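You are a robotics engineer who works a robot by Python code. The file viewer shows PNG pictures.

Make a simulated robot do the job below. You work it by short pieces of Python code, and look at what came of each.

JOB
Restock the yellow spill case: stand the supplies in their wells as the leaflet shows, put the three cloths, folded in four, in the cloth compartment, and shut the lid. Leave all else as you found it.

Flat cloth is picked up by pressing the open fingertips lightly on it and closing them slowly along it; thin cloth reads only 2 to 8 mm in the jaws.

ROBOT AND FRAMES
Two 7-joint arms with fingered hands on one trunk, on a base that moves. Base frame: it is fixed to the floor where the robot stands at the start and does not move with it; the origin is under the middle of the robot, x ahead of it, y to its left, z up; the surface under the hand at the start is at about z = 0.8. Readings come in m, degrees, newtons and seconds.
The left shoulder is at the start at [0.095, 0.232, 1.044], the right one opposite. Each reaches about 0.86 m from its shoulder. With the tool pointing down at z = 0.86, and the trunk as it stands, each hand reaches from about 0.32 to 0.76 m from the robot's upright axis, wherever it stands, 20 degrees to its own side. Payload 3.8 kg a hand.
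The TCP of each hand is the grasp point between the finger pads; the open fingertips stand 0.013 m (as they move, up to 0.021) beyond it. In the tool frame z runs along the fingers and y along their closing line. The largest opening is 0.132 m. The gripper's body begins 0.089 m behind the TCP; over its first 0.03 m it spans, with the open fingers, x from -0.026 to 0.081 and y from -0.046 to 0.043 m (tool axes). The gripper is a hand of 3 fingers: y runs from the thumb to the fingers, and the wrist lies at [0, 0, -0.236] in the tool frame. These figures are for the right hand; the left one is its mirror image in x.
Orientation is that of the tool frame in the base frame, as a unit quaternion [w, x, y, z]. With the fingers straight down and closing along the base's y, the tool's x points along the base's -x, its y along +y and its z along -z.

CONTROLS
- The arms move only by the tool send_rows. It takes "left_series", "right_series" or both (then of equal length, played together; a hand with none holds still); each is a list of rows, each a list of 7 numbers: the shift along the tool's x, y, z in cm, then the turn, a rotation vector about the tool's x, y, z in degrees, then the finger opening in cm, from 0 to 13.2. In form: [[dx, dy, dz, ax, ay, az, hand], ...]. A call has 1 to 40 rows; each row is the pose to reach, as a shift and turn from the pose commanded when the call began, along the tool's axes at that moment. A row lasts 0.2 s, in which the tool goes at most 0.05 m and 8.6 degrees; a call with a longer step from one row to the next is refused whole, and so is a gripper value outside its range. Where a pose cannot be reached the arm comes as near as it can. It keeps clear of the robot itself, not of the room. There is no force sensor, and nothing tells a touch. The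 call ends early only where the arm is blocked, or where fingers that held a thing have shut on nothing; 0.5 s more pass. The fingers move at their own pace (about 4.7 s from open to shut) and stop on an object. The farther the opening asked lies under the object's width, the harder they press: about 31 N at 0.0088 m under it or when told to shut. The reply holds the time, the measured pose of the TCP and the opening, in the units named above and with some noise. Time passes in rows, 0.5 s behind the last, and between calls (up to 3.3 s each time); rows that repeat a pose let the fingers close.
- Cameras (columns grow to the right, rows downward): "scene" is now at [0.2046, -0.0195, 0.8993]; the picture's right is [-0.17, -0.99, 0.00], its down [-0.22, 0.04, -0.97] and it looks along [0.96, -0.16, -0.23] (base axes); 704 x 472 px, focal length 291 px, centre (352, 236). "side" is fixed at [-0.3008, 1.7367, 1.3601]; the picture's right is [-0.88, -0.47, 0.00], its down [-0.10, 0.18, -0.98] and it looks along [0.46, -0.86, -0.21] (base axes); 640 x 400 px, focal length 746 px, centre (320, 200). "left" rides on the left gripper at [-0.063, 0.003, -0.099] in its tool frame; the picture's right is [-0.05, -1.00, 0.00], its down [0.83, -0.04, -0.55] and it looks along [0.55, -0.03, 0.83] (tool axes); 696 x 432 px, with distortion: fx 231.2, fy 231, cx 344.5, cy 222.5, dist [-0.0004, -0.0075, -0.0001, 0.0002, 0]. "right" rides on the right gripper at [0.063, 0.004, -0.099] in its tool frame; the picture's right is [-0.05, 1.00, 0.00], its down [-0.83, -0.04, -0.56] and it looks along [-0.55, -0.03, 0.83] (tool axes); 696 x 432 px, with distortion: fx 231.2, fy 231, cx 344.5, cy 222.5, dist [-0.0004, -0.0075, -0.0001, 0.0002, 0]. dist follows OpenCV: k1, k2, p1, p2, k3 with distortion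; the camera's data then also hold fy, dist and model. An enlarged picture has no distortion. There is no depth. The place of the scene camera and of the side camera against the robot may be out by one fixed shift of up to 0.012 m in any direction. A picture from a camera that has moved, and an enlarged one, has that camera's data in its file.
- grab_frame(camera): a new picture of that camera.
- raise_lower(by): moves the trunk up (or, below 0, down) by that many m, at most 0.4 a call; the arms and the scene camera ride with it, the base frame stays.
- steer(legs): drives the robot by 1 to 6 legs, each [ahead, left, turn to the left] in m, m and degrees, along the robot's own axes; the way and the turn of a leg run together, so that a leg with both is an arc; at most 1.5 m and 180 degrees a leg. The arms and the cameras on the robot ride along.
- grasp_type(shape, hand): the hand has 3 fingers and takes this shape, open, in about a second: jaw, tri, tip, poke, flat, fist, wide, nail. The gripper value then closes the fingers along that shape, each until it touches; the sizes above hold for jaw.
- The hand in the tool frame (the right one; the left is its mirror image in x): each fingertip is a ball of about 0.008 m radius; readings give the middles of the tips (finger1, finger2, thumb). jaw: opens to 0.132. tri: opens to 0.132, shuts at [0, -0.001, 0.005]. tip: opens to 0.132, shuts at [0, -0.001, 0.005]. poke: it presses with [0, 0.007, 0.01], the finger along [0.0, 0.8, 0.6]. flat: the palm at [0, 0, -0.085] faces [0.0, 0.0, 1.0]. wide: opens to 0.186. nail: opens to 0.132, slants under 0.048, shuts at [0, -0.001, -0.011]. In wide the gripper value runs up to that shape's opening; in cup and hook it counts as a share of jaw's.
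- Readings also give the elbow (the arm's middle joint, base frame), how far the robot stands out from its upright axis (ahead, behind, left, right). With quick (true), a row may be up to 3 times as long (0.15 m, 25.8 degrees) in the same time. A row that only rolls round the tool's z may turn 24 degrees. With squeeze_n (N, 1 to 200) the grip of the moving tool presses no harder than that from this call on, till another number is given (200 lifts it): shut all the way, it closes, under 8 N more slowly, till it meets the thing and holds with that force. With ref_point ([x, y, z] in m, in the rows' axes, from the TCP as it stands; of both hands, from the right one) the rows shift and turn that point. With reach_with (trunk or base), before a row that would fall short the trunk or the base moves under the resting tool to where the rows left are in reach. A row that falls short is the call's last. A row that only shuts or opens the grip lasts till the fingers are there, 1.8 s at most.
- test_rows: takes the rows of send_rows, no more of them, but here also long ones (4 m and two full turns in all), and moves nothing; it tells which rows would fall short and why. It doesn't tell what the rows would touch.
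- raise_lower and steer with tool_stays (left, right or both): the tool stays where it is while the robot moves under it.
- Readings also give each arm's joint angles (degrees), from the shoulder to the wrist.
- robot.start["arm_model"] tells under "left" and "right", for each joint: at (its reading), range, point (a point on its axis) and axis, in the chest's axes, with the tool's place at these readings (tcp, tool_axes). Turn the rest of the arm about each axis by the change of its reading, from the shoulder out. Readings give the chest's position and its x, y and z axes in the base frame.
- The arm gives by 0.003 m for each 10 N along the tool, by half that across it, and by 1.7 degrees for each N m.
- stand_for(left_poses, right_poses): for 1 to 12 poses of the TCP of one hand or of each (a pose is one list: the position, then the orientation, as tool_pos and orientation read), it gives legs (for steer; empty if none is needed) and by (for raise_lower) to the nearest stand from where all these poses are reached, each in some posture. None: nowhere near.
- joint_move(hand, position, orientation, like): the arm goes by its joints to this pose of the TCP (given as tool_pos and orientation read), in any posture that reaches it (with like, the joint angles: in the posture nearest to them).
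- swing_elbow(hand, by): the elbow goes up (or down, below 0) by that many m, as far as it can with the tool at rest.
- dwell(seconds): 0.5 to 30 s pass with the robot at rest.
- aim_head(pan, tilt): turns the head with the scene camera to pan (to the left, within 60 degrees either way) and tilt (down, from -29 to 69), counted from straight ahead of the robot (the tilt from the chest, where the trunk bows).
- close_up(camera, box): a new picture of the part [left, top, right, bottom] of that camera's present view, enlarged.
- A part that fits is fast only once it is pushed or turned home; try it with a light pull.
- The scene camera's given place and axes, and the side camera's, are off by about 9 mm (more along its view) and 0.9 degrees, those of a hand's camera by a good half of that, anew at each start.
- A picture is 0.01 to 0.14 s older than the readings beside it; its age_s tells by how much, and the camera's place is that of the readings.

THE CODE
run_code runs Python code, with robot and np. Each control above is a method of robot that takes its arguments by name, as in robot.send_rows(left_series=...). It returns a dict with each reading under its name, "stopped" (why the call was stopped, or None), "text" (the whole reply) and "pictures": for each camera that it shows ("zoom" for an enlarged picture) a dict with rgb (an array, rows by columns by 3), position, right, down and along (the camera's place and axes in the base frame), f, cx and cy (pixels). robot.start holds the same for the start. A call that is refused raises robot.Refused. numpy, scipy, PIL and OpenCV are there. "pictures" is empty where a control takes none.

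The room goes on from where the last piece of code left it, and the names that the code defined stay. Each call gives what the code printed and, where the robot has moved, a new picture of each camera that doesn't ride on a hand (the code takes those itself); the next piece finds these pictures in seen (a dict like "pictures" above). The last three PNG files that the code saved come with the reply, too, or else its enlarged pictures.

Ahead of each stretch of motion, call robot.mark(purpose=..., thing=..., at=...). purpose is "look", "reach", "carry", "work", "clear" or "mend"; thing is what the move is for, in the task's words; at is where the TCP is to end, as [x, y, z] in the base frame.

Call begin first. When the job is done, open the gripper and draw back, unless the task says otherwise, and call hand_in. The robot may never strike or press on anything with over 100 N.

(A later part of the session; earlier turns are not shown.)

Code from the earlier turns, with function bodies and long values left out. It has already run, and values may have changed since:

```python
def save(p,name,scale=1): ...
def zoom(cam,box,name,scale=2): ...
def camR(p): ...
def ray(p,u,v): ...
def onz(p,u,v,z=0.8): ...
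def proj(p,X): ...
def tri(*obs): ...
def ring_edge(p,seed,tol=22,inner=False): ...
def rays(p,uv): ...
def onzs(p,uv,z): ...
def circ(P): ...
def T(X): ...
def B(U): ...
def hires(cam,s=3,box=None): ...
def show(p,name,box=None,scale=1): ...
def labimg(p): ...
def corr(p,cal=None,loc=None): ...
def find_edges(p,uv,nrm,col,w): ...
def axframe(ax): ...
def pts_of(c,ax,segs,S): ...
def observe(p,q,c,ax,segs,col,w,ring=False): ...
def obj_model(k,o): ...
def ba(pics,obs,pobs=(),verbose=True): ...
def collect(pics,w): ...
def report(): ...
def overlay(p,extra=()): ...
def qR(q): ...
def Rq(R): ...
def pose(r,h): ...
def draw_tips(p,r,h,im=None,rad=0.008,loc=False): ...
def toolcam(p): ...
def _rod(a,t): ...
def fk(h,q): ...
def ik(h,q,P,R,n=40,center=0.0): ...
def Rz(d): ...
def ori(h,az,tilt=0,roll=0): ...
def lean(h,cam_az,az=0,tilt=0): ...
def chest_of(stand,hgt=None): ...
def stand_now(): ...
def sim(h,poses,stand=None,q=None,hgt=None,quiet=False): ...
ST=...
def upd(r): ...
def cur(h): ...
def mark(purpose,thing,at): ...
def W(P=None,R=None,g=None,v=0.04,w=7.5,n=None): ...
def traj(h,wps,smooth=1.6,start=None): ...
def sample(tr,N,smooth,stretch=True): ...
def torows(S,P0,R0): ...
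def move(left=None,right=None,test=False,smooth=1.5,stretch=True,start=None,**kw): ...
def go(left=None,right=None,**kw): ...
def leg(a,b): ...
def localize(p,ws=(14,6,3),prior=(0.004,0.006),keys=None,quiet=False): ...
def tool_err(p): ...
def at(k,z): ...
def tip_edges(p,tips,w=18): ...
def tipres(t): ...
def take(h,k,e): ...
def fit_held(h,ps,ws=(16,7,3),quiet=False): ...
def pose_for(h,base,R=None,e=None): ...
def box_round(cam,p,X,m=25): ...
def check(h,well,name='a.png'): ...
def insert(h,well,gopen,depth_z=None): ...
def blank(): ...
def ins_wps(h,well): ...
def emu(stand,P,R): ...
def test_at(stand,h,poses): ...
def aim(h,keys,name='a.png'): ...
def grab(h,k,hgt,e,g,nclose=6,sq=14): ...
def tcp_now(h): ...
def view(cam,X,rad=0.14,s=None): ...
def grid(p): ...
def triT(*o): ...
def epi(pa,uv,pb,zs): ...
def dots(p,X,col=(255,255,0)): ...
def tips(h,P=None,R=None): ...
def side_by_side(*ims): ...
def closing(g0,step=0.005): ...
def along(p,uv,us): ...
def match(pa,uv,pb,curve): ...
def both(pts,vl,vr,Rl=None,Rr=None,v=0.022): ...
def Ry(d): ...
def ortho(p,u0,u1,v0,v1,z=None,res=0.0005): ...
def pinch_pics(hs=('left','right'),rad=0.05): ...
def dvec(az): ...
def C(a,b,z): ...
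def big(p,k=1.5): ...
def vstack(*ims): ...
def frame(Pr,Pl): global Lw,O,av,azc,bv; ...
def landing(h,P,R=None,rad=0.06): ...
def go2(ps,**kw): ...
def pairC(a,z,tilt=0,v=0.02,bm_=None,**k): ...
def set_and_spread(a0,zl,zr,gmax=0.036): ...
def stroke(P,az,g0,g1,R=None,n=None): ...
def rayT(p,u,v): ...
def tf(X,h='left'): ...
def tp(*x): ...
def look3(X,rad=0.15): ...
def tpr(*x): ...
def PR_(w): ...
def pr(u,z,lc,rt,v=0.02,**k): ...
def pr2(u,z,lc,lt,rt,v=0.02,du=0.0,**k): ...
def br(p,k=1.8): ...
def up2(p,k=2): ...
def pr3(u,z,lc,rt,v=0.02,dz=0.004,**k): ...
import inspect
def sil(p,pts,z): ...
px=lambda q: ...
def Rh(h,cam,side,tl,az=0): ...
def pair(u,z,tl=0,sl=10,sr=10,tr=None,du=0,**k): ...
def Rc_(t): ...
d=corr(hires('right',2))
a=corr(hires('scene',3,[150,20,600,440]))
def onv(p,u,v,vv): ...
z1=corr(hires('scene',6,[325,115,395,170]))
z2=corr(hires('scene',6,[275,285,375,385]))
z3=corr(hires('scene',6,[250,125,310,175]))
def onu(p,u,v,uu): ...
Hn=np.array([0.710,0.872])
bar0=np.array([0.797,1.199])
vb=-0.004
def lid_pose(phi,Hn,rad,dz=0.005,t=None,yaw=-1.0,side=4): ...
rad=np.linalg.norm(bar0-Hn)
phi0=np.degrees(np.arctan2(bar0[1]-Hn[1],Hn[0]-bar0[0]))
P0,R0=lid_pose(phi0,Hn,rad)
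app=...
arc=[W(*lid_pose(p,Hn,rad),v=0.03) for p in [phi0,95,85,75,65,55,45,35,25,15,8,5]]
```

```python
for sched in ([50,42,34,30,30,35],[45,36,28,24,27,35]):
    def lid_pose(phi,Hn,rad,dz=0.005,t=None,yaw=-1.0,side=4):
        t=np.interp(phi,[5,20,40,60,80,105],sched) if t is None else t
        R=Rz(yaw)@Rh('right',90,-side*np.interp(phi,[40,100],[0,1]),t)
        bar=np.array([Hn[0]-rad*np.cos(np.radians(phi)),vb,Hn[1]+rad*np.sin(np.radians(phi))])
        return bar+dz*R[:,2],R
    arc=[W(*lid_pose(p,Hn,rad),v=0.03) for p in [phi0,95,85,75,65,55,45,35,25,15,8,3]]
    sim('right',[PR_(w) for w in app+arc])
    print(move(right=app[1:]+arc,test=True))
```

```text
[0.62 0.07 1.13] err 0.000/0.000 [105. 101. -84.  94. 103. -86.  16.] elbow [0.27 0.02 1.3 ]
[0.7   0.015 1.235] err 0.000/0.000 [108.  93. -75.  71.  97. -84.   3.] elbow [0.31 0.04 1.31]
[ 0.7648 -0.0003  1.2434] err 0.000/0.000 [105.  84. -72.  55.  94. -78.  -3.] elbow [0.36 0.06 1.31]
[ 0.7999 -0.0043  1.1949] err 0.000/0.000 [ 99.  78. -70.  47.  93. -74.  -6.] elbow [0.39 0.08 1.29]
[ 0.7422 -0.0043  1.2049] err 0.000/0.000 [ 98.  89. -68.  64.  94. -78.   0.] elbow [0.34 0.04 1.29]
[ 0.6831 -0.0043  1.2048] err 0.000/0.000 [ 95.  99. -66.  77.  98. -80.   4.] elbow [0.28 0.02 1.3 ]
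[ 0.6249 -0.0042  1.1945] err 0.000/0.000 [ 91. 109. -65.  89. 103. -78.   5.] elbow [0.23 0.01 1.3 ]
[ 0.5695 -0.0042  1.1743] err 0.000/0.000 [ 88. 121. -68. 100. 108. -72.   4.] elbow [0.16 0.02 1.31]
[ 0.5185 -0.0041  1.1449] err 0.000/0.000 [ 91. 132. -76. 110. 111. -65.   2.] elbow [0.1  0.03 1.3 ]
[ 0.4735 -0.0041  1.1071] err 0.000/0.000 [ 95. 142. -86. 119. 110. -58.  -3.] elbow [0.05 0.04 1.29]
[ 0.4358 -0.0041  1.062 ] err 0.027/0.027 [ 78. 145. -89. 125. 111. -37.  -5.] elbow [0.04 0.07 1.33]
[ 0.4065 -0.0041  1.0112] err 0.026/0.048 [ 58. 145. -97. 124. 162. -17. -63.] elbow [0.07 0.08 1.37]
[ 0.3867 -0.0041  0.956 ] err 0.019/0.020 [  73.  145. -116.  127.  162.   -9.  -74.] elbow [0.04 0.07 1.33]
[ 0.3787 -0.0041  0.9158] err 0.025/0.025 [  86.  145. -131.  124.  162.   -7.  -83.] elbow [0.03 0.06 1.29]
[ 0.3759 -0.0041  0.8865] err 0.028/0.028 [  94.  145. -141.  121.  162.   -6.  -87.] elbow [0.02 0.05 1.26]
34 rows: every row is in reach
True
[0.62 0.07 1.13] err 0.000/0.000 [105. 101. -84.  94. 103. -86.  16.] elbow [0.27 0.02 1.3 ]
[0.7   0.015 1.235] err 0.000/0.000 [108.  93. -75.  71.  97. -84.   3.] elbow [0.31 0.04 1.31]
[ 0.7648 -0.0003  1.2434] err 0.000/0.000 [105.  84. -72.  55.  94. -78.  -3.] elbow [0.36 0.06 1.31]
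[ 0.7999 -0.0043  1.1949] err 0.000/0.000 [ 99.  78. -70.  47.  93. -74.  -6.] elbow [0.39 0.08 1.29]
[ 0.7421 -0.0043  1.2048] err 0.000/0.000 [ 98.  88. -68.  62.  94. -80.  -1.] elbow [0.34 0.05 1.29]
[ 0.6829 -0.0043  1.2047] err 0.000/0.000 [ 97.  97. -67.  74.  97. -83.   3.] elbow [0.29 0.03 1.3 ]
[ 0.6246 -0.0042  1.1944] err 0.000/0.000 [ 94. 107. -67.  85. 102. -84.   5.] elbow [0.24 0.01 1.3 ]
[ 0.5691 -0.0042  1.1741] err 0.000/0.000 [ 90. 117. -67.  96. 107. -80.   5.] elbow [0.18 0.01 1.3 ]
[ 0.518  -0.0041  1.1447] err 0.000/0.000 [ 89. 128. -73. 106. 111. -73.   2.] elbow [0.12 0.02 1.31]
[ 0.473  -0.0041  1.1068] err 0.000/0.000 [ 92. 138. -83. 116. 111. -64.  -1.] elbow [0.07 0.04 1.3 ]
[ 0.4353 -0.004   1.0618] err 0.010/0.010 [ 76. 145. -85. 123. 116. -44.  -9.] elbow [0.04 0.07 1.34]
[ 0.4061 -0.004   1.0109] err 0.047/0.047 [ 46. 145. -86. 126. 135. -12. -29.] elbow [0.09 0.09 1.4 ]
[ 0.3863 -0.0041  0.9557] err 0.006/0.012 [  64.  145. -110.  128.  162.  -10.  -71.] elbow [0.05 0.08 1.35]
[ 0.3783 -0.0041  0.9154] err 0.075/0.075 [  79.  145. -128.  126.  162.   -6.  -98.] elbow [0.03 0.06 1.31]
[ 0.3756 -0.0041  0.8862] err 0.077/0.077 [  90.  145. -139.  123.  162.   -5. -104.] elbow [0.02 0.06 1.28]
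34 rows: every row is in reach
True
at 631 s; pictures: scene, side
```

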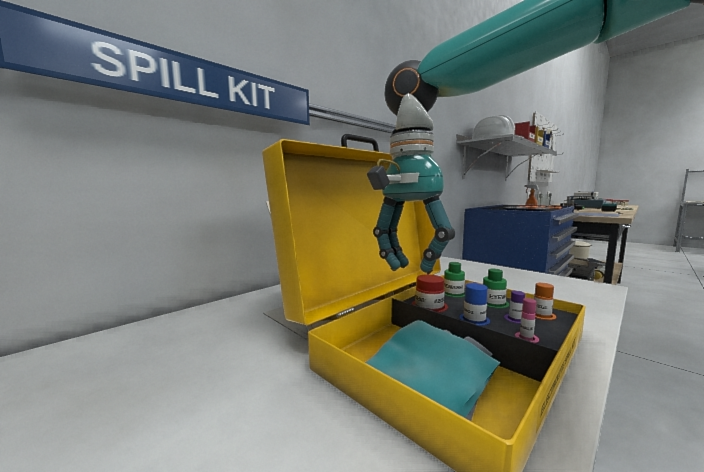

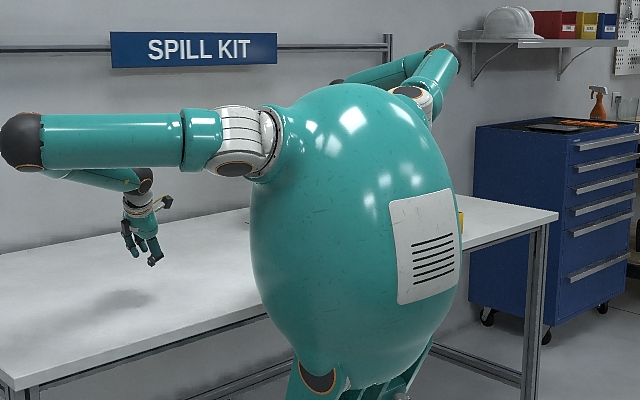

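```python
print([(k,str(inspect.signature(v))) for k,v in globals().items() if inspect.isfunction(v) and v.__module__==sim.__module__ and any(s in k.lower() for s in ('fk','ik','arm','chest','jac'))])
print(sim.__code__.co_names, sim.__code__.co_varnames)
am=robot.start['arm_model']['right']; print(am)
print({k:v for k,v in ST.items() if 'chest' in k or 'stands' in k or 'out' in k})
```

```text
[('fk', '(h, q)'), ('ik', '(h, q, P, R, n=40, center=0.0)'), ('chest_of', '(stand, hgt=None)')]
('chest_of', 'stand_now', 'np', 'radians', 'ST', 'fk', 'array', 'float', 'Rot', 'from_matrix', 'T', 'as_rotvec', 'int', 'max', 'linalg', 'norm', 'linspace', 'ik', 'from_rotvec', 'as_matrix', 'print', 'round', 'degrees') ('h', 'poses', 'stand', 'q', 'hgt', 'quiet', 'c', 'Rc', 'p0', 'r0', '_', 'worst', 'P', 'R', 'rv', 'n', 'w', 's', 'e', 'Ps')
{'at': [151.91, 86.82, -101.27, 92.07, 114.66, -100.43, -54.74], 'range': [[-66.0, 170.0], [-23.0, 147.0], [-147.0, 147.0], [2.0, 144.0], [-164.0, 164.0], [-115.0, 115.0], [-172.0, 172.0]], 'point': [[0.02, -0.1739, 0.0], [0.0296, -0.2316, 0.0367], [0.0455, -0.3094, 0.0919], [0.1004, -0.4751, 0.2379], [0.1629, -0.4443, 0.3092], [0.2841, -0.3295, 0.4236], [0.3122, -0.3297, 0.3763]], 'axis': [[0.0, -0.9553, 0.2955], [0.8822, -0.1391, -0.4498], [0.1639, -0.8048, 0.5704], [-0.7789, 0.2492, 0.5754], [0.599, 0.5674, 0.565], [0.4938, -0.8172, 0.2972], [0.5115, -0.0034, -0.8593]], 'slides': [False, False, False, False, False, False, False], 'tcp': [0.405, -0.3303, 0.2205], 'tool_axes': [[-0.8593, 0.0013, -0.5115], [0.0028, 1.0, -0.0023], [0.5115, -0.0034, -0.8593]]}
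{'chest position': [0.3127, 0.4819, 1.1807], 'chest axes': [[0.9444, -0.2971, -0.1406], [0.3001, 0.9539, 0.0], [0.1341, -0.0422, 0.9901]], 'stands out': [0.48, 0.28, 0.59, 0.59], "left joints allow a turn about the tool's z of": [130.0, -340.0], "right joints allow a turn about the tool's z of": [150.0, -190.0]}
at 631 s; pictures: none, as the robot has not moved
```

```python
from scipy.optimize import least_squares
from scipy.spatial.transform import Rotation as Rot
cc,Rcc=chest_of(stand_now()); rng=np.radians(np.array(am['range']))
qn=np.radians([v for k,v in ST.items() if 'right' in k and 'joint' in k and len(v)==7][0]); print(np.degrees(qn))
f_=fk('right',qn); print([np.shape(x) for x in f_], cc+Rcc@f_[0], cur('right')[0])
def solve(P,R,q0,wc=0.02):
    mid=rng.mean(1); half=(rng[:,1]-rng[:,0])/2
    def res(q):
        p,r=fk('right',q)[:2]
        return np.r_[(cc+Rcc@p-P)*30,Rot.from_matrix((Rcc@r)@R.T).as_rotvec()*10,wc*((q-mid)/half)**3,0.02*(q-q0)]
    s=least_squares(res,np.clip(q0,rng[:,0]+1e-3,rng[:,1]-1e-3),bounds=(rng[:,0],rng[:,1])); return s.x,np.linalg.norm(s.fun[:3])/30
for sched,sd in (([50,42,34,30,30,35],0),([72,63,50,40,36,36],0),([45,36,28,24,27,35],0)):
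    q=qn.copy(); print(sched)
    for P,R in [PR_(w) for w in app]+[lid_pose(p,Hn,rad) for p in [phi0,95,85,75,65,55,45,35,25,15,5]]:
        q,e=solve(P,R,q,0.05); print(np.round(P,3),np.round(np.degrees(q)),round(e,4))
```

```text
[ 111.    93.2 -113.    99.8  108.3  -74.7   21.3]
[(3,), (3, 3), (7, 3), (7, 3)] [0.5809 0.1141 0.9857] [0.5807 0.1144 0.9853]
[50, 42, 34, 30, 30, 35]
[0.62 0.07 1.13] [109. 101. -88.  94. 103. -86.  16.] 0.0
[0.7   0.015 1.235] [110.  93. -78.  71.  98. -83.   3.] 0.0
[ 0.765 -0.     1.243] [106.  84. -73.  55.  95. -78.  -3.] 0.0
[ 0.8   -0.004  1.195] [ 99.  77. -69.  47.  93. -74.  -6.] 0.0
[ 0.742 -0.004  1.205] [ 98.  89. -68.  64.  95. -78.   0.] 0.0
[ 0.683 -0.004  1.205] [ 96.  99. -67.  77.  98. -80.   4.] 0.0
[ 0.625 -0.004  1.195] [ 91. 109. -65.  89. 103. -78.   5.] 0.0
[ 0.569 -0.004  1.174] [ 90. 121. -69. 100. 108. -72.   4.] 0.0
[ 0.518 -0.004  1.145] [ 95. 132. -79. 110. 109. -67.   2.] 0.0
[ 0.473 -0.004  1.107] [ 97. 142. -88. 119. 109. -59.  -2.] 0.0
[ 0.436 -0.004  1.062] [ 79. 147. -90. 123. 119. -39. -14.] 0.0124
[ 0.407 -0.004  1.011] [ 57. 147. -96. 127. 164. -14. -64.] 0.0167
[ 0.387 -0.004  0.956] [  74.  147. -118.  128.  164.   -9.  -77.] 0.0111
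[ 0.377 -0.004  0.898] [  94.  147. -139.  123.  164.   -6.  -88.] 0.0179
[72, 63, 50, 40, 36, 36]
[0.62 0.07 1.13] [109. 101. -88.  94. 103. -86.  16.] 0.0
[0.7   0.015 1.235] [110.  93. -78.  71.  98. -83.   3.] 0.0
[ 0.765 -0.     1.243] [106.  84. -73.  55.  95. -78.  -3.] 0.0
[ 0.8   -0.004  1.195] [ 98.  79. -69.  49.  93. -73.  -5.] 0.0
[ 0.742 -0.004  1.205] [ 95.  91. -66.  67.  95. -74.   2.] 0.0
[ 0.683 -0.004  1.205] [ 91. 102. -64.  82.  99. -73.   5.] 0.0
[ 0.625 -0.004  1.195] [ 87. 115. -65.  95. 105. -67.   6.] 0.0
[ 0.57  -0.004  1.175] [ 93. 127. -75. 106. 108. -60.   4.] 0.0
[ 0.519 -0.004  1.145] [ 99. 139. -86. 117. 108. -53.   0.] 0.0
[ 0.474 -0.004  1.108] [ 86. 147. -90. 122. 118. -34. -13.] 0.0131
[ 0.437 -0.004  1.063] [ 71. 147. -99. 125. 164. -13. -64.] 0.0357
[ 0.408 -0.004  1.012] [  85.  147. -118.  126.  164.   -7.  -75.] 0.0507
[ 0.388 -0.004  0.958] [  98.  147. -133.  123.  164.   -5.  -84.] 0.0648
[ 0.378 -0.004  0.9  ] [ 109.  147. -145.  118.  164.   -6.  -90.] 0.0772
[45, 36, 28, 24, 27, 35]
[0.62 0.07 1.13] [109. 101. -88.  94. 103. -86.  16.] 0.0
[0.7   0.015 1.235] [110.  93. -78.  71.  98. -83.   3.] 0.0
[ 0.765 -0.     1.243] [106.  84. -73.  55.  95. -78.  -3.] 0.0
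[ 0.8   -0.004  1.195] [ 99.  77. -69.  47.  93. -74.  -6.] 0.0
[ 0.742 -0.004  1.205] [ 99.  88. -69.  62.  95. -79.  -1.] 0.0
[ 0.683 -0.004  1.205] [ 99.  97. -69.  74.  98. -83.   3.] 0.0
[ 0.625 -0.004  1.194] [ 95. 107. -67.  85. 102. -83.   5.] 0.0
[ 0.569 -0.004  1.174] [ 89. 117. -66.  96. 107. -80.   5.] 0.0
[ 0.518 -0.004  1.145] [ 91. 128. -74. 106. 110. -73.   3.] 0.0
[ 0.473 -0.004  1.107] [ 95. 138. -84. 116. 110. -66.  -1.] 0.0
[ 0.435 -0.004  1.062] [ 90. 147. -92. 123. 111. -53.  -7.] 0.0
[ 0.406 -0.004  1.011] [ 54. 147. -90. 126. 147. -19. -44.] 0.0117
[ 0.386 -0.004  0.956] [  67.  147. -111.  129.  155.  -10.  -65.] 0.0001
[ 0.376 -0.004  0.898] [  89.  147. -136.  124.  164.   -6.  -87.] 0.0039
at 631 s; pictures: none, as the robot has not moved
```

```python
vb=-0.018
def mk(sched,sides):
    def lp(phi,Hn,rad,dz=0.005,yaw=-1.0):
        ks=[5,20,40,60,80,105]; t=np.interp(phi,ks,sched); s=np.interp(phi,ks,sides)
        R=Rz(yaw)@lean('right',90,0,t); R=R@Rot.from_euler('y',s,degrees=True).as_matrix()
        bar=np.array([Hn[0]-rad*np.cos(np.radians(phi)),vb,Hn[1]+rad*np.sin(np.radians(phi))])
        return bar+dz*R[:,2],R
    return lp
for sched,sides in (([50,40,31,27,29,35],[8,10,9,4,0,-4]),([52,42,33,28,29,35],[12,14,12,5,0,-4])):
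    lid_pose=mk(sched,sides); P0,R0=lid_pose(phi0,Hn,rad); print(np.round(R0,2))
    q=qn.copy(); print(sched)
    for P,R in [PR_(w) for w in app[:2]]+[(P0-0.06*R0[:,2],R0)]+[lid_pose(p,Hn,rad) for p in [phi0,95,85,75,65,55,45,40,35,30,25,20,15,10,5,2]]:
        q,e=solve(P,R,q,0.05); print(np.round(P,3),np.round(np.degrees(q)),round(e,4))
```

```text
[[ 0.06  0.82  0.57]
 [ 1.   -0.01 -0.08]
 [-0.06  0.57 -0.82]]
[50, 40, 31, 27, 29, 35]
[0.62 0.07 1.13] [109. 101. -88.  94. 103. -86.  16.] 0.0
[0.7   0.015 1.235] [110.  93. -78.  71.  98. -83.   3.] 0.0
[ 0.766 -0.014  1.244] [107.  82. -73.  50.  94. -79.  -5.] 0.0
[ 0.8   -0.018  1.195] [ 99.  77. -69.  43.  92. -75.  -8.] 0.0
[ 0.742 -0.018  1.205] [ 98.  88. -68.  59.  96. -79.  -3.] 0.0
[ 0.683 -0.018  1.205] [ 96.  98. -67.  71. 100. -81.  -0.] 0.0
[ 0.625 -0.018  1.194] [ 91. 108. -65.  82. 106. -80.  -0.] 0.0
[ 0.569 -0.018  1.174] [ 89. 119. -69.  92. 113. -76.  -2.] 0.0
[ 0.518 -0.018  1.145] [ 94. 129. -80. 101. 118. -71.  -7.] 0.0
[ 0.473 -0.017  1.107] [ 98. 138. -90. 108. 120. -65. -14.] 0.0
[ 0.453 -0.017  1.085] [ 97. 142. -94. 110. 123. -62. -19.] 0.0
[ 0.436 -0.017  1.062] [ 93. 146. -98. 113. 126. -54. -26.] 0.0
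[ 0.42  -0.017  1.037] [ 76. 147. -97. 115. 143. -41. -43.] 0.0001
[ 0.406 -0.017  1.011] [  71.  147. -102.  117.  155.  -34.  -58.] 0.0001
[ 0.395 -0.017  0.984] [  75.  147. -111.  117.  158.  -31.  -67.] 0.0
[ 0.387 -0.017  0.956] [  81.  147. -121.  117.  164.  -27.  -79.] 0.0006
[ 0.38  -0.017  0.927] [  90.  147. -131.  115.  164.  -25.  -84.] 0.0066
[ 0.377 -0.017  0.898] [  99.  147. -141.  112.  164.  -23.  -89.] 0.0136
[ 0.376 -0.017  0.881] [ 103.  147. -145.  110.  164.  -23.  -91.] 0.0125
[[ 0.06  0.82  0.57]
 [ 1.   -0.01 -0.08]
 [-0.06  0.57 -0.82]]
[52, 42, 33, 28, 29, 35]
[0.62 0.07 1.13] [109. 101. -88.  94. 103. -86.  16.] 0.0
[0.7   0.015 1.235] [110.  93. -78.  71.  98. -83.   3.] 0.0
[ 0.766 -0.014  1.244] [107.  82. -73.  50.  94. -79.  -5.] 0.0
[ 0.8   -0.018  1.195] [ 99.  77. -69.  43.  92. -75.  -8.] 0.0
[ 0.742 -0.018  1.205] [ 98.  88. -68.  59.  96. -79.  -3.] 0.0
[ 0.683 -0.018  1.205] [ 96.  98. -67.  71. 100. -81.  -0.] 0.0
[ 0.625 -0.018  1.194] [ 91. 108. -65.  82. 107. -80.  -0.] 0.0
[ 0.569 -0.018  1.174] [ 89. 119. -70.  92. 114. -75.  -3.] 0.0
[ 0.518 -0.017  1.145] [ 95. 129. -81. 100. 119. -70.  -9.] 0.0
[ 0.473 -0.017  1.107] [ 99. 139. -92. 106. 123. -65. -17.] 0.0
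[ 0.453 -0.017  1.085] [ 98. 142. -96. 108. 126. -61. -24.] 0.0
[ 0.436 -0.017  1.062] [  95.  146. -100.  111.  131.  -55.  -31.] 0.0
[ 0.42  -0.017  1.037] [  83.  147. -102.  113.  144.  -46.  -46.] 0.0
[ 0.406 -0.017  1.011] [  79.  147. -107.  113.  154.  -40.  -60.] 0.0
[ 0.395 -0.017  0.984] [  82.  147. -115.  113.  159.  -37.  -70.] 0.0
[ 0.387 -0.017  0.956] [  87.  147. -125.  112.  164.  -34.  -80.] 0.0018
[ 0.38  -0.017  0.928] [  95.  147. -134.  110.  164.  -32.  -86.] 0.0087
[ 0.377 -0.017  0.898] [ 104.  147. -143.  107.  164.  -31.  -91.] 0.0159
[ 0.376 -0.017  0.881] [ 107.  147. -147.  105.  164.  -30.  -92.] 0.0148
at 631 s; pictures: none, as the robot has not moved
```

```python
def solve_j(P,R,q0,cc_,Rc__,j1):
    def res(x):
        q=np.r_[j1,x]; p,r=fk('right',q)[:2]
        return np.r_[(cc_+Rc__@p-P)*30,Rot.from_matrix((Rc__@r)@R.T).as_rotvec()*10]
    s=least_squares(res,np.clip(q0[1:],rng[1:,0]+1e-3,rng[1:,1]-1e-3),bounds=(rng[1:,0],rng[1:,1]),max_nfev=40); return np.r_[j1,s.x],np.linalg.norm(s.fun)
lid_pose=mk([50,40,31,27,29,35],[8,10,9,4,0,-4])
seeds=[np.radians(s) for s in ([100,90,-100,110,100,-70,10],[100,140,-90,115,130,-40,-30],[50,100,-50,115,30,-80,50],[100,80,-140,115,40,-50,90])]
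import time
t0=time.time()
for phi in (55,35,20,5):
    P,R=lid_pose(phi,Hn,rad); print('phi',phi)
    for j1 in range(-40,171,30):
        out=set()
        for s in seeds:
            q,e=solve_j(P,R,s,cc,Rcc,np.radians(j1))
            if e<0.01: out.add(tuple(int(round(x)) for x in np.degrees(q)))
        if out: print('  ',out)
print(time.time()-t0)
```

```text
phi 55
   {(-40, 91, 70, 96, 104, -85, 0)}
   {(50, 136, -55, 99, 140, -57, -20)}
   {(80, 130, -71, 100, 123, -67, -10)}
   {(110, 128, -90, 101, 112, -76, -5)}
   {(140, 130, -110, 100, 102, -86, -2)}
   {(170, 136, -126, 99, 90, -99, 0)}
phi 35
   {(-40, 67, 69, 111, -79, 82, 172), (-40, 67, 69, 111, 101, -82, -8)}
   {(80, 145, -92, 113, 136, -48, -32)}
phi 20
   {(-10, 145, -72, 117, 67, 54, 44)}
   {(20, 142, -86, 117, 47, 39, 57)}
   {(50, 143, -100, 117, 15, 30, 82)}
phi 5
   {(-40, 35, 53, 114, -86, 61, 140), (-40, 130, -53, 114, 89, 67, 16)}
   {(-10, 126, -74, 115, 81, 56, 17)}
   {(20, 125, -98, 115, 73, 48, 20)}
   {(50, 128, -121, 115, 62, 40, 25)}
   {(80, 138, -138, 113, 36, 28, 44)}
2.556973457336426
at 631 s; pictures: none, as the robot has not moved
```

```python
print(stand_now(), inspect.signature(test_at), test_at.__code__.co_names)
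vb=-0.008
def track(stand,lp,verbose=False):
    global cc,Rcc
    cc,Rcc=chest_of(stand); q=np.radians([120,70,-100,60,110,-70,0.]); Q=[];E=[]
    for p in [phi0,phi0,95,85,75,65,55,45,35,25,15,5]:
        q,e=solve(*lp(p,Hn,rad),q,0.05); Q.append(np.degrees(q)); E.append(e)
    Q=np.array(Q)[1:]; m=np.minimum(Q-np.degrees(rng[:,0]),np.degrees(rng[:,1])-Q)
    if verbose: print(np.round(Q))
    return np.round(m.min(0)),round(max(E[1:]),4),np.round(np.abs(np.diff(Q,axis=0)).max())
for st in [(0.165,0.50,-10),(0.165,0.46,-10),(0.165,0.46,-15),(0.165,0.43,-15),(0.165,0.43,-20),(0.165,0.40,-20)]:
    for sched in ([50,40,31,27,29,35],[56,46,36,30,31,36]):
        print(st,sched[0],track(st,mk(sched,[6,6,5,2,0,-3])))
```

```text
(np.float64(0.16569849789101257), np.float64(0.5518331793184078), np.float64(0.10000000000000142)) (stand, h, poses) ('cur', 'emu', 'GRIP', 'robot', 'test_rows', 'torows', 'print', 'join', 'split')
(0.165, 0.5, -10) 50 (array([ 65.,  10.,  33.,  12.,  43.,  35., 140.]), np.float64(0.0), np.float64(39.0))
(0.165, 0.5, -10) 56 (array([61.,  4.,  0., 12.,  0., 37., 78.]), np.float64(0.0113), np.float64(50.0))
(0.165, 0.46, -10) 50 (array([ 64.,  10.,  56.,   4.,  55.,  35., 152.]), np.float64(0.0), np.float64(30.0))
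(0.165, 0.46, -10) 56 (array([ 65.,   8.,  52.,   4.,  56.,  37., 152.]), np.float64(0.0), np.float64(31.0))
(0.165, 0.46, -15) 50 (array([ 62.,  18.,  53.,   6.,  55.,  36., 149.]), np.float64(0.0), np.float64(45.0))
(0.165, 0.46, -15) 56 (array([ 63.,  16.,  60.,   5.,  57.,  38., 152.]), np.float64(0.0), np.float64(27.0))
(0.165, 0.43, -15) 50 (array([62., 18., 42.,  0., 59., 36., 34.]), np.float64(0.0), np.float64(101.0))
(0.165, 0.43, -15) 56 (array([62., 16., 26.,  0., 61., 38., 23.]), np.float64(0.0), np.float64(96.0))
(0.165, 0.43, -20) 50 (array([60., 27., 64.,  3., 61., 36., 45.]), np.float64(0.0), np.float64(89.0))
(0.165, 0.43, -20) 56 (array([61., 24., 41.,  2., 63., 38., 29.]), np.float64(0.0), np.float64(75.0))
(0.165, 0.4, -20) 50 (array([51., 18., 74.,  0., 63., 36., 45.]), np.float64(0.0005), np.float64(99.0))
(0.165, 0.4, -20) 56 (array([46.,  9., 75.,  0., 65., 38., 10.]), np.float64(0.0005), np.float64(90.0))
at 631 s; pictures: none, as the robot has not moved
```

```python
for st,sched,sides in [((0.165,0.50,-10),[50,40,31,27,29,35],[6,6,5,2,0,-3]),((0.165,0.48,-12),[50,40,31,27,30,36],[8,10,9,4,0,-4]),((0.165,0.47,-14),[50,40,31,27,30,37],[8,10,9,4,0,-4])]:
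    lp=mk(sched,sides); print(st,track(st,lp,True))
    P0,R0=lp(phi0,Hn,rad)
    test_at(st,'right',[(P0-0.06*R0[:,2],R0)]+[lp(p,Hn,rad) for p in [phi0,95,85,75,65,55,45,35,25,15,8,2]])
```

```text
[[ 105.   59.  -72.   40.   93.  -73.   -3.]
 [ 104.   71.  -70.   59.   94.  -77.    4.]
 [ 103.   81.  -71.   73.   98.  -80.    8.]
 [ 101.   91.  -70.   86.  102.  -80.   11.]
 [  96.  101.  -68.   98.  105.  -78.   12.]
 [  90.  112.  -67.  109.  109.  -70.   10.]
 [  89.  123.  -76.  118.  112.  -59.    5.]
 [  88.  132.  -86.  126.  112.  -46.   -2.]
 [  81.  137.  -96.  131.  114.  -29.  -13.]
 [  83.  137. -114.  132.  121.  -13.  -32.]
 [  44.  123. -100.  129.   85.   24.    2.]]
(0.165, 0.5, -10) (array([ 65.,  10.,  33.,  12.,  43.,  35., 140.]), np.float64(0.0), np.float64(39.0))
every row is in reach
[[ 106.   57.  -73.   44.   91.  -71.    2.]
 [ 105.   68.  -71.   62.   93.  -76.    8.]
 [ 104.   78.  -71.   76.   97.  -78.   12.]
 [ 102.   88.  -70.   88.  101.  -79.   14.]
 [  98.   98.  -68.   99.  106.  -77.   14.]
 [  90.  109.  -66.  109.  111.  -70.   12.]
 [  88.  120.  -73.  118.  115.  -59.    5.]
 [  88.  128.  -85.  126.  117.  -46.   -3.]
 [  83.  133.  -96.  131.  118.  -31.  -15.]
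 [  85.  133. -114.  132.  123.  -14.  -33.]
 [  46.  121.  -99.  130.   85.   21.    0.]]
(0.165, 0.48, -12) (array([ 64.,  14.,  33.,  12.,  41.,  36., 139.]), np.float64(0.0), np.float64(38.0))
every row is in reach
[[ 106.   54.  -72.   44.   90.  -70.    3.]
 [ 105.   65.  -70.   61.   92.  -75.    9.]
 [ 105.   75.  -71.   75.   96.  -78.   13.]
 [ 103.   84.  -71.   87.  101.  -79.   15.]
 [  99.   94.  -69.   98.  105.  -77.   16.]
 [  91.  105.  -66.  109.  109.  -71.   14.]
 [  86.  116.  -70.  119.  114.  -59.    8.]
 [  85.  125.  -81.  127.  115.  -45.   -0.]
 [  81.  130.  -92.  132.  115.  -29.  -11.]
 [  80.  130. -108.  134.  119.  -12.  -27.]
 [  47.  120.  -97.  132.   92.   18.   -6.]]
(0.165, 0.47, -14) (array([ 64.,  17.,  39.,  10.,  45.,  36., 145.]), np.float64(0.0), np.float64(32.0))
every row is in reach
at 631 s; pictures: scene, side
```

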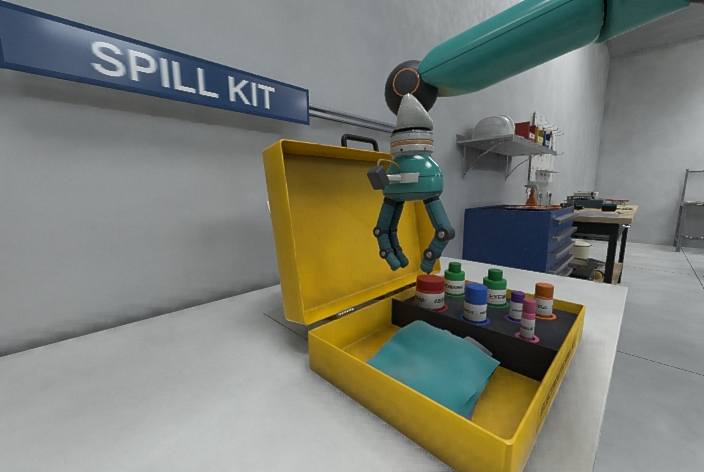

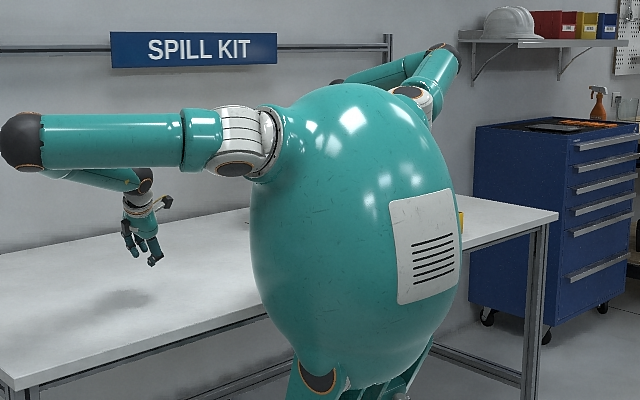

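```python
lid_pose=mk([50,40,31,27,30,36],[8,10,9,4,0,-4]); P0,R0=lid_pose(phi0,Hn,rad)
mark('reach','handle of the spill case lid',P0)
lg=leg(stand_now(),(0.163,0.48,-12)); print(lg)
r=robot.steer(legs=[lg]); upd(r); print(r['stopped'],stand_now(),cur('right')[0],cur('left')[0])
app=[W([0.60,-0.01,1.13],Rh('right',90,-2,16),g=0.028),W([0.70,-0.005,1.235],Rh('right',90,-4,31),g=0.028),W(P0-0.055*R0[:,2],R0,g=0.028,v=0.022)]
L=[W([0.56,0.70,0.97],lean('left',270,0,18),g=0.06,v=0.025)]
print(move(right=app,left=L,test=True))
```

```text
[0.004771167040053465, -0.07185938406902258, -12.100000000000001]
None (np.float64(0.16455196344193856), np.float64(0.4840118297391118), np.float64(-12.399999999999999)) [ 0.4735 -0.0366  0.9849] [0.6075 0.5733 0.8964]
14 rows: every row is in reach
True
at 633 s; pictures: scene, side
```

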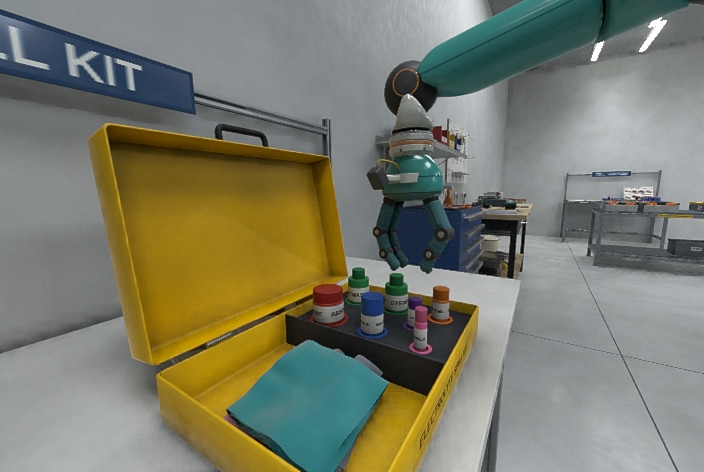

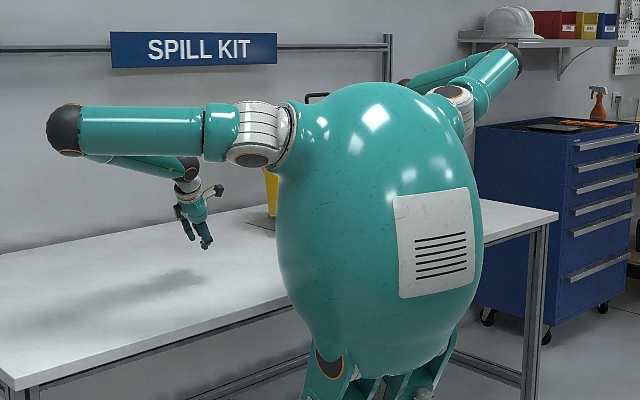

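```python
a=corr(hires('scene',4,[190,250,490,472])); show(grid(br(a)),'a.png')
z4=corr(hires('scene',6,[200,110,290,165])); c=view('side',np.array([0.79,0.0,1.19]),0.09)
show(side_by_side(grid(br(z4)),grid(br(c))),'b.png')
```

```text
at 633 s; pictures: a.png, b.png
```

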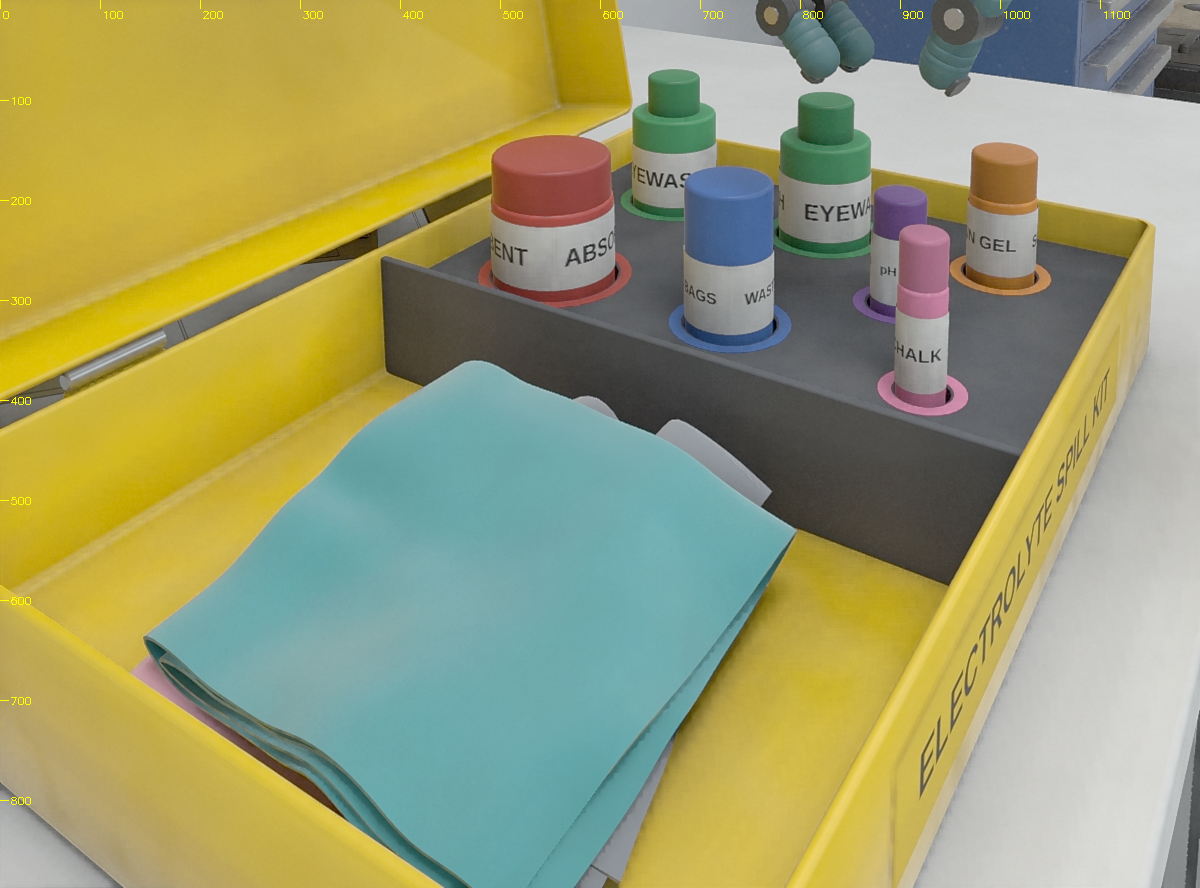

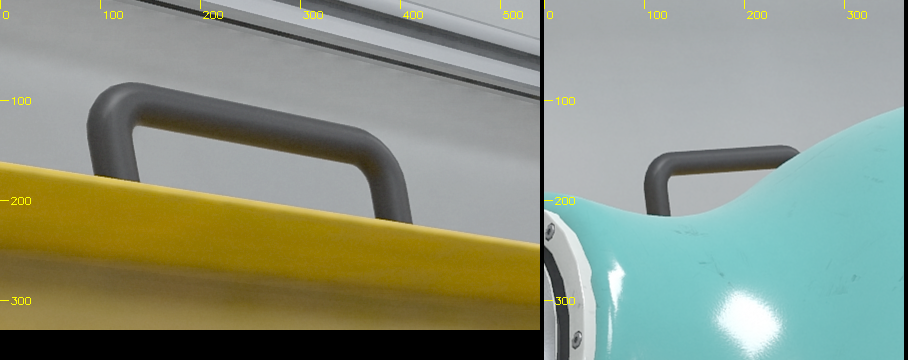

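```python
print(triT((z4,105,99),(z1,110,128)),triT((z4,105,99),(z1,110,128),(c,109,163)),triT((z4,378,149),(z1,298,158)))
mark('reach','handle of the spill case lid',P0)
r=go(right=app,left=L)
X=np.array([0.795,-0.008,1.2])
a=view('scene',X,0.12); d=view('right',X,0.09,2.4); c=view('side',X,0.12)
show(side_by_side(grid(br(a)),grid(br(d))),'a.png'); show(grid(br(c)),'b.png')
```

```text
(array([0.7981, 0.0375, 1.1988]), [0.0001, 0.0001]) (array([0.8031, 0.0343, 1.1998]), [0.0003, 0.0013, 0.0016]) (array([ 0.7954, -0.0597,  1.1994]), [0.0001, 0.0001])
left 14 rows, at [0.5598 0.7006 0.97  ] off mm [-0.2  0.6 -0. ] deg 0.4 open 0.0598 [59.8, 93.3, -49.6, 144.2, -104.2, 80.0, -97.6]
right 14 rows, at [ 0.7675 -0.0032  1.24  ] off mm [-0.3  0.8  0.6] deg 0.2 open 0.0286 [120.1, 61.6, -96.5, 50.0, 108.5, -68.3, 3.0]
at 636 s; pictures: scene, side, a.png, b.png
```

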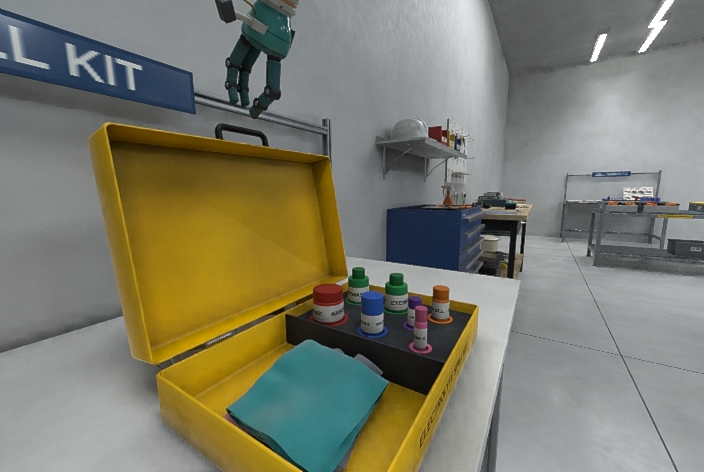

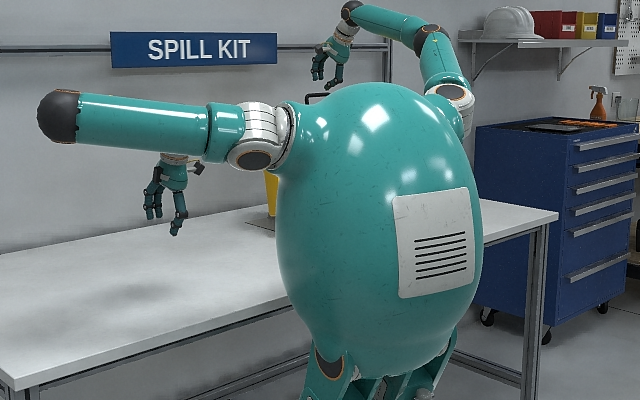

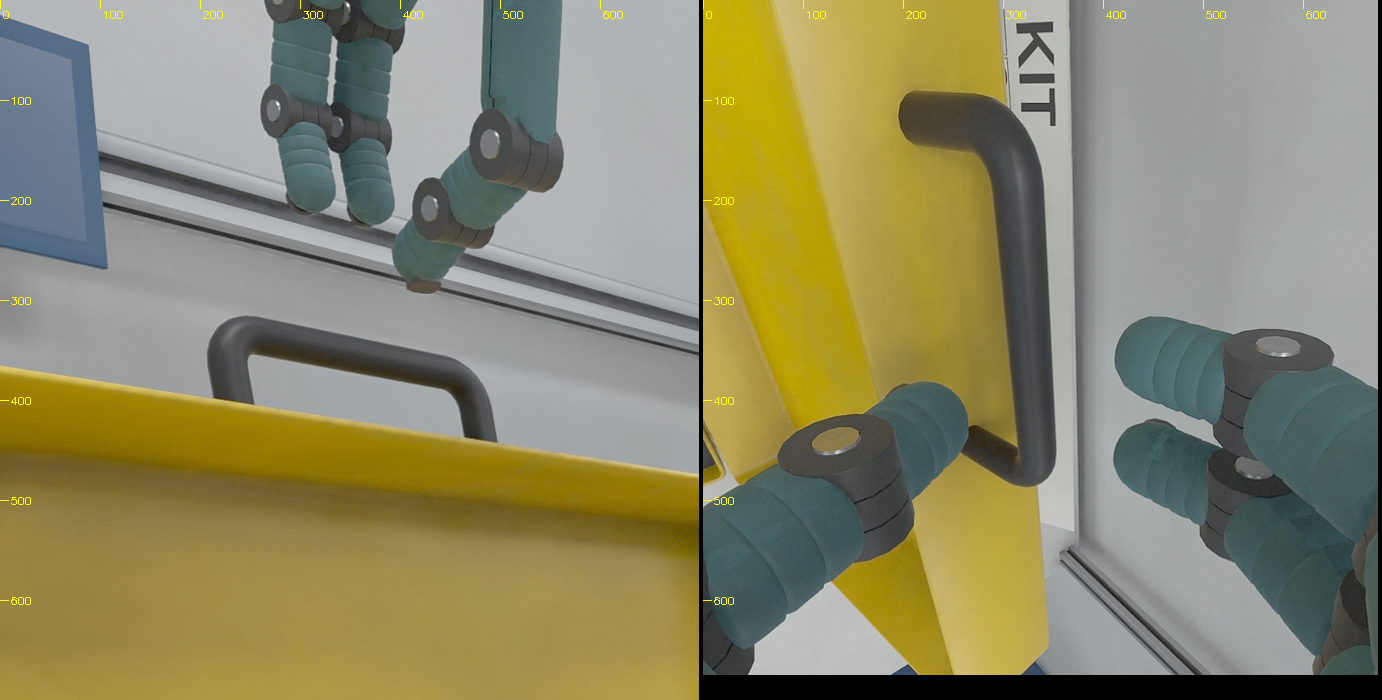

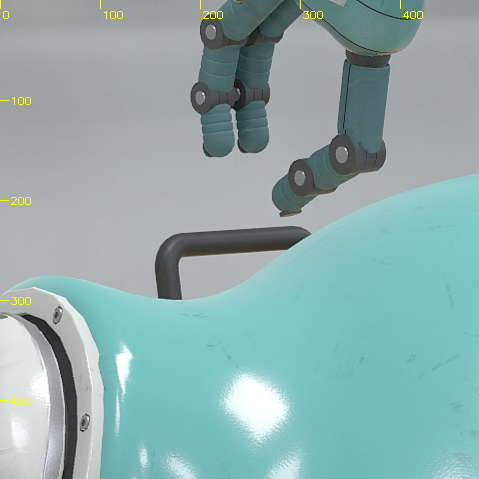

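```python
for uv in [(290,342),(345,351),(410,364)]:
    Y,res=match(a,uv,d,[(311,160),(316,200),(327,330),(335,450)]); print(Y,res,tf(Y,'right'))
print('fk tips',tips('right'))
print(triT((a,311,188),(d,453,359)),triT((a,370,202),(d,448,457)),triT((a,419,262),(d,223,425)))
for t in tips('right'): print(np.round(proj(a,B(t))[0]),np.round(proj(d,B(t))[0]),np.round(proj(c,B(t))[0]))
print('post foot',match(d,(217,117),a,[(228,350),(234,400),(243,450)]))
```

```text
[0.7931 0.0172 1.1982] [0.0002, 0.0002] [ 0.0242 -0.004   0.0471]
[ 0.7928 -0.0045  1.1988] [0.0003, 0.0003] [ 0.0025 -0.0036  0.0481]
[ 0.792  -0.0303  1.1985] [0.0004, 0.0004] [-0.0232 -0.0042  0.05  ]
fk tips [[ 0.7893  0.0085  1.2479]
 [ 0.7885 -0.0162  1.2488]
 [ 0.751  -0.0029  1.223 ]]
(array([0.7889, 0.0078, 1.2475]), [0.0002, 0.0002]) (array([ 0.7882, -0.015 ,  1.2485]), [0.0003, 0.0003]) (array([ 0.7514, -0.003 ,  1.2217]), [0.0005, 0.0005])
[309. 186.] [457. 355.] [224. 145.]
[373. 202.] [450. 460.] [261. 141.]
[421. 257.] [225. 426.] [295. 198.]
post foot (array([0.7874, 0.0419, 1.1662]), [0.0, 0.0])
at 636 s; pictures: none, as the robot has not moved
```

```python
Hn=np.array([0.708,0.872]); bar0=np.array([0.793,1.1987]); vb=-0.006
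rad=np.linalg.norm(bar0-Hn); phi0=np.degrees(np.arctan2(bar0[1]-Hn[1],Hn[0]-bar0[0])); print(rad,phi0)
P0,R0=lid_pose(phi0,Hn,rad,dz=0.004); P0=P0+0.001*R0[:,1]
Rr=[W(P0-0.022*R0[:,2],R0,g=0.023,v=0.014),W(P0,R0,g=0.023,v=0.008),W(g=0.013,n=1),W(g=0.0,n=3)]
arc=[W(*lid_pose(p,Hn,rad,dz=0.005),v=0.022) for p in [100,92,84,76,68,60,52,44,36,28,20,13,8,5]]
assert move(right=Rr+arc,test=True)
mark('reach','handle of the spill case lid',P0)
r=go(right=Rr,smooth=0,squeeze_n=15)
a=view('scene',X,0.08); d=view('right',X,0.06,2.6); c=view('side',X,0.08)
show(side_by_side(grid(br(a)),grid(br(d)),grid(br(c))),'a.png')
```

```text
0.3375764950348292 104.58374359248006
38 rows: every row is in reach
right 9 rows, at [ 0.7965 -0.0067  1.1946] off mm [ 0.4 -0.3 -1.5] deg 0.3 open 0.0088 [114.3, 57.4, -94.9, 44.8, 108.2, -64.1, 1.0]
at 639 s; pictures: scene, side, a.png
```

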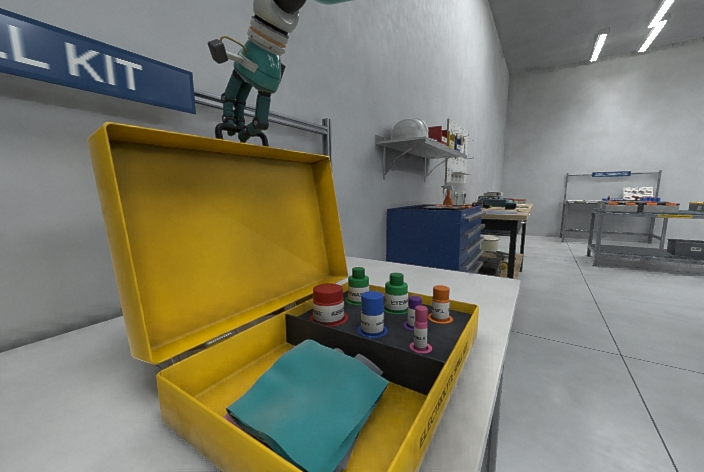

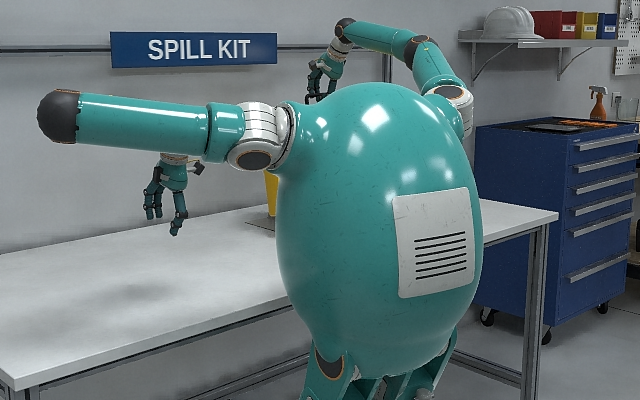

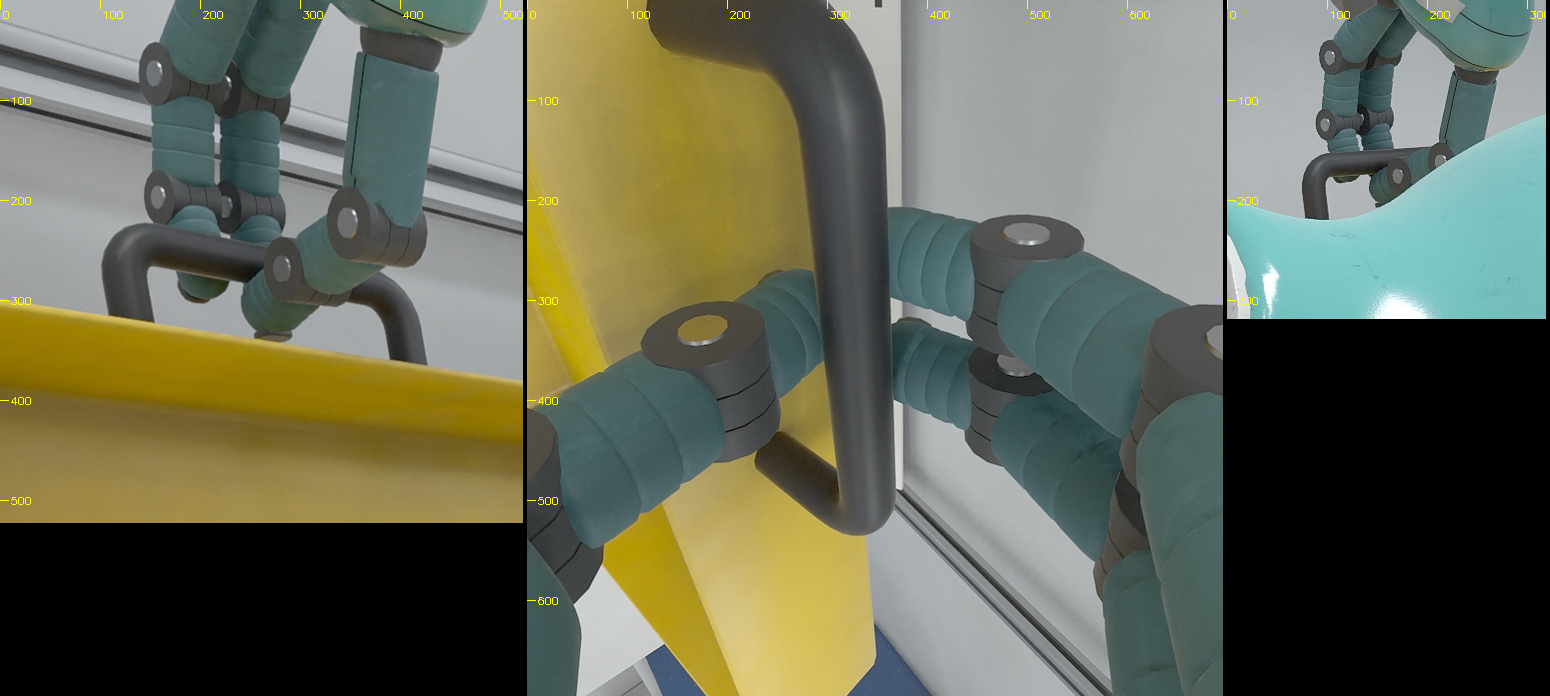

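```python
arc=[W(*lid_pose(p,Hn,rad,dz=0.0055),v=0.02) for p in [102,96,90,84,78,72,66,60,54]]
arc[0]['v']=0.009
mark('work','shut the lid of the spill case',lid_pose(5,Hn,rad)[0])
r=go(right=arc,smooth=0.6)
X=cur('right')[0]
a=view('scene',X,0.08); d=view('right',X,0.06,2.6); a2=corr(hires('scene',1.6))
show(side_by_side(grid(br(a)),grid(br(d))),'a.png'); show(grid(br(a2)),'b.png')
```

```text
right 17 rows, at [ 0.5148 -0.0019  1.1391] off mm [ 2.6  3.6 -1.2] deg 0.4 open 0.0041 [118.3, 108.8, -96.2, 110.8, 109.0, -68.1, 12.8]
at 643 s; pictures: scene, side, a.png, b.png
```

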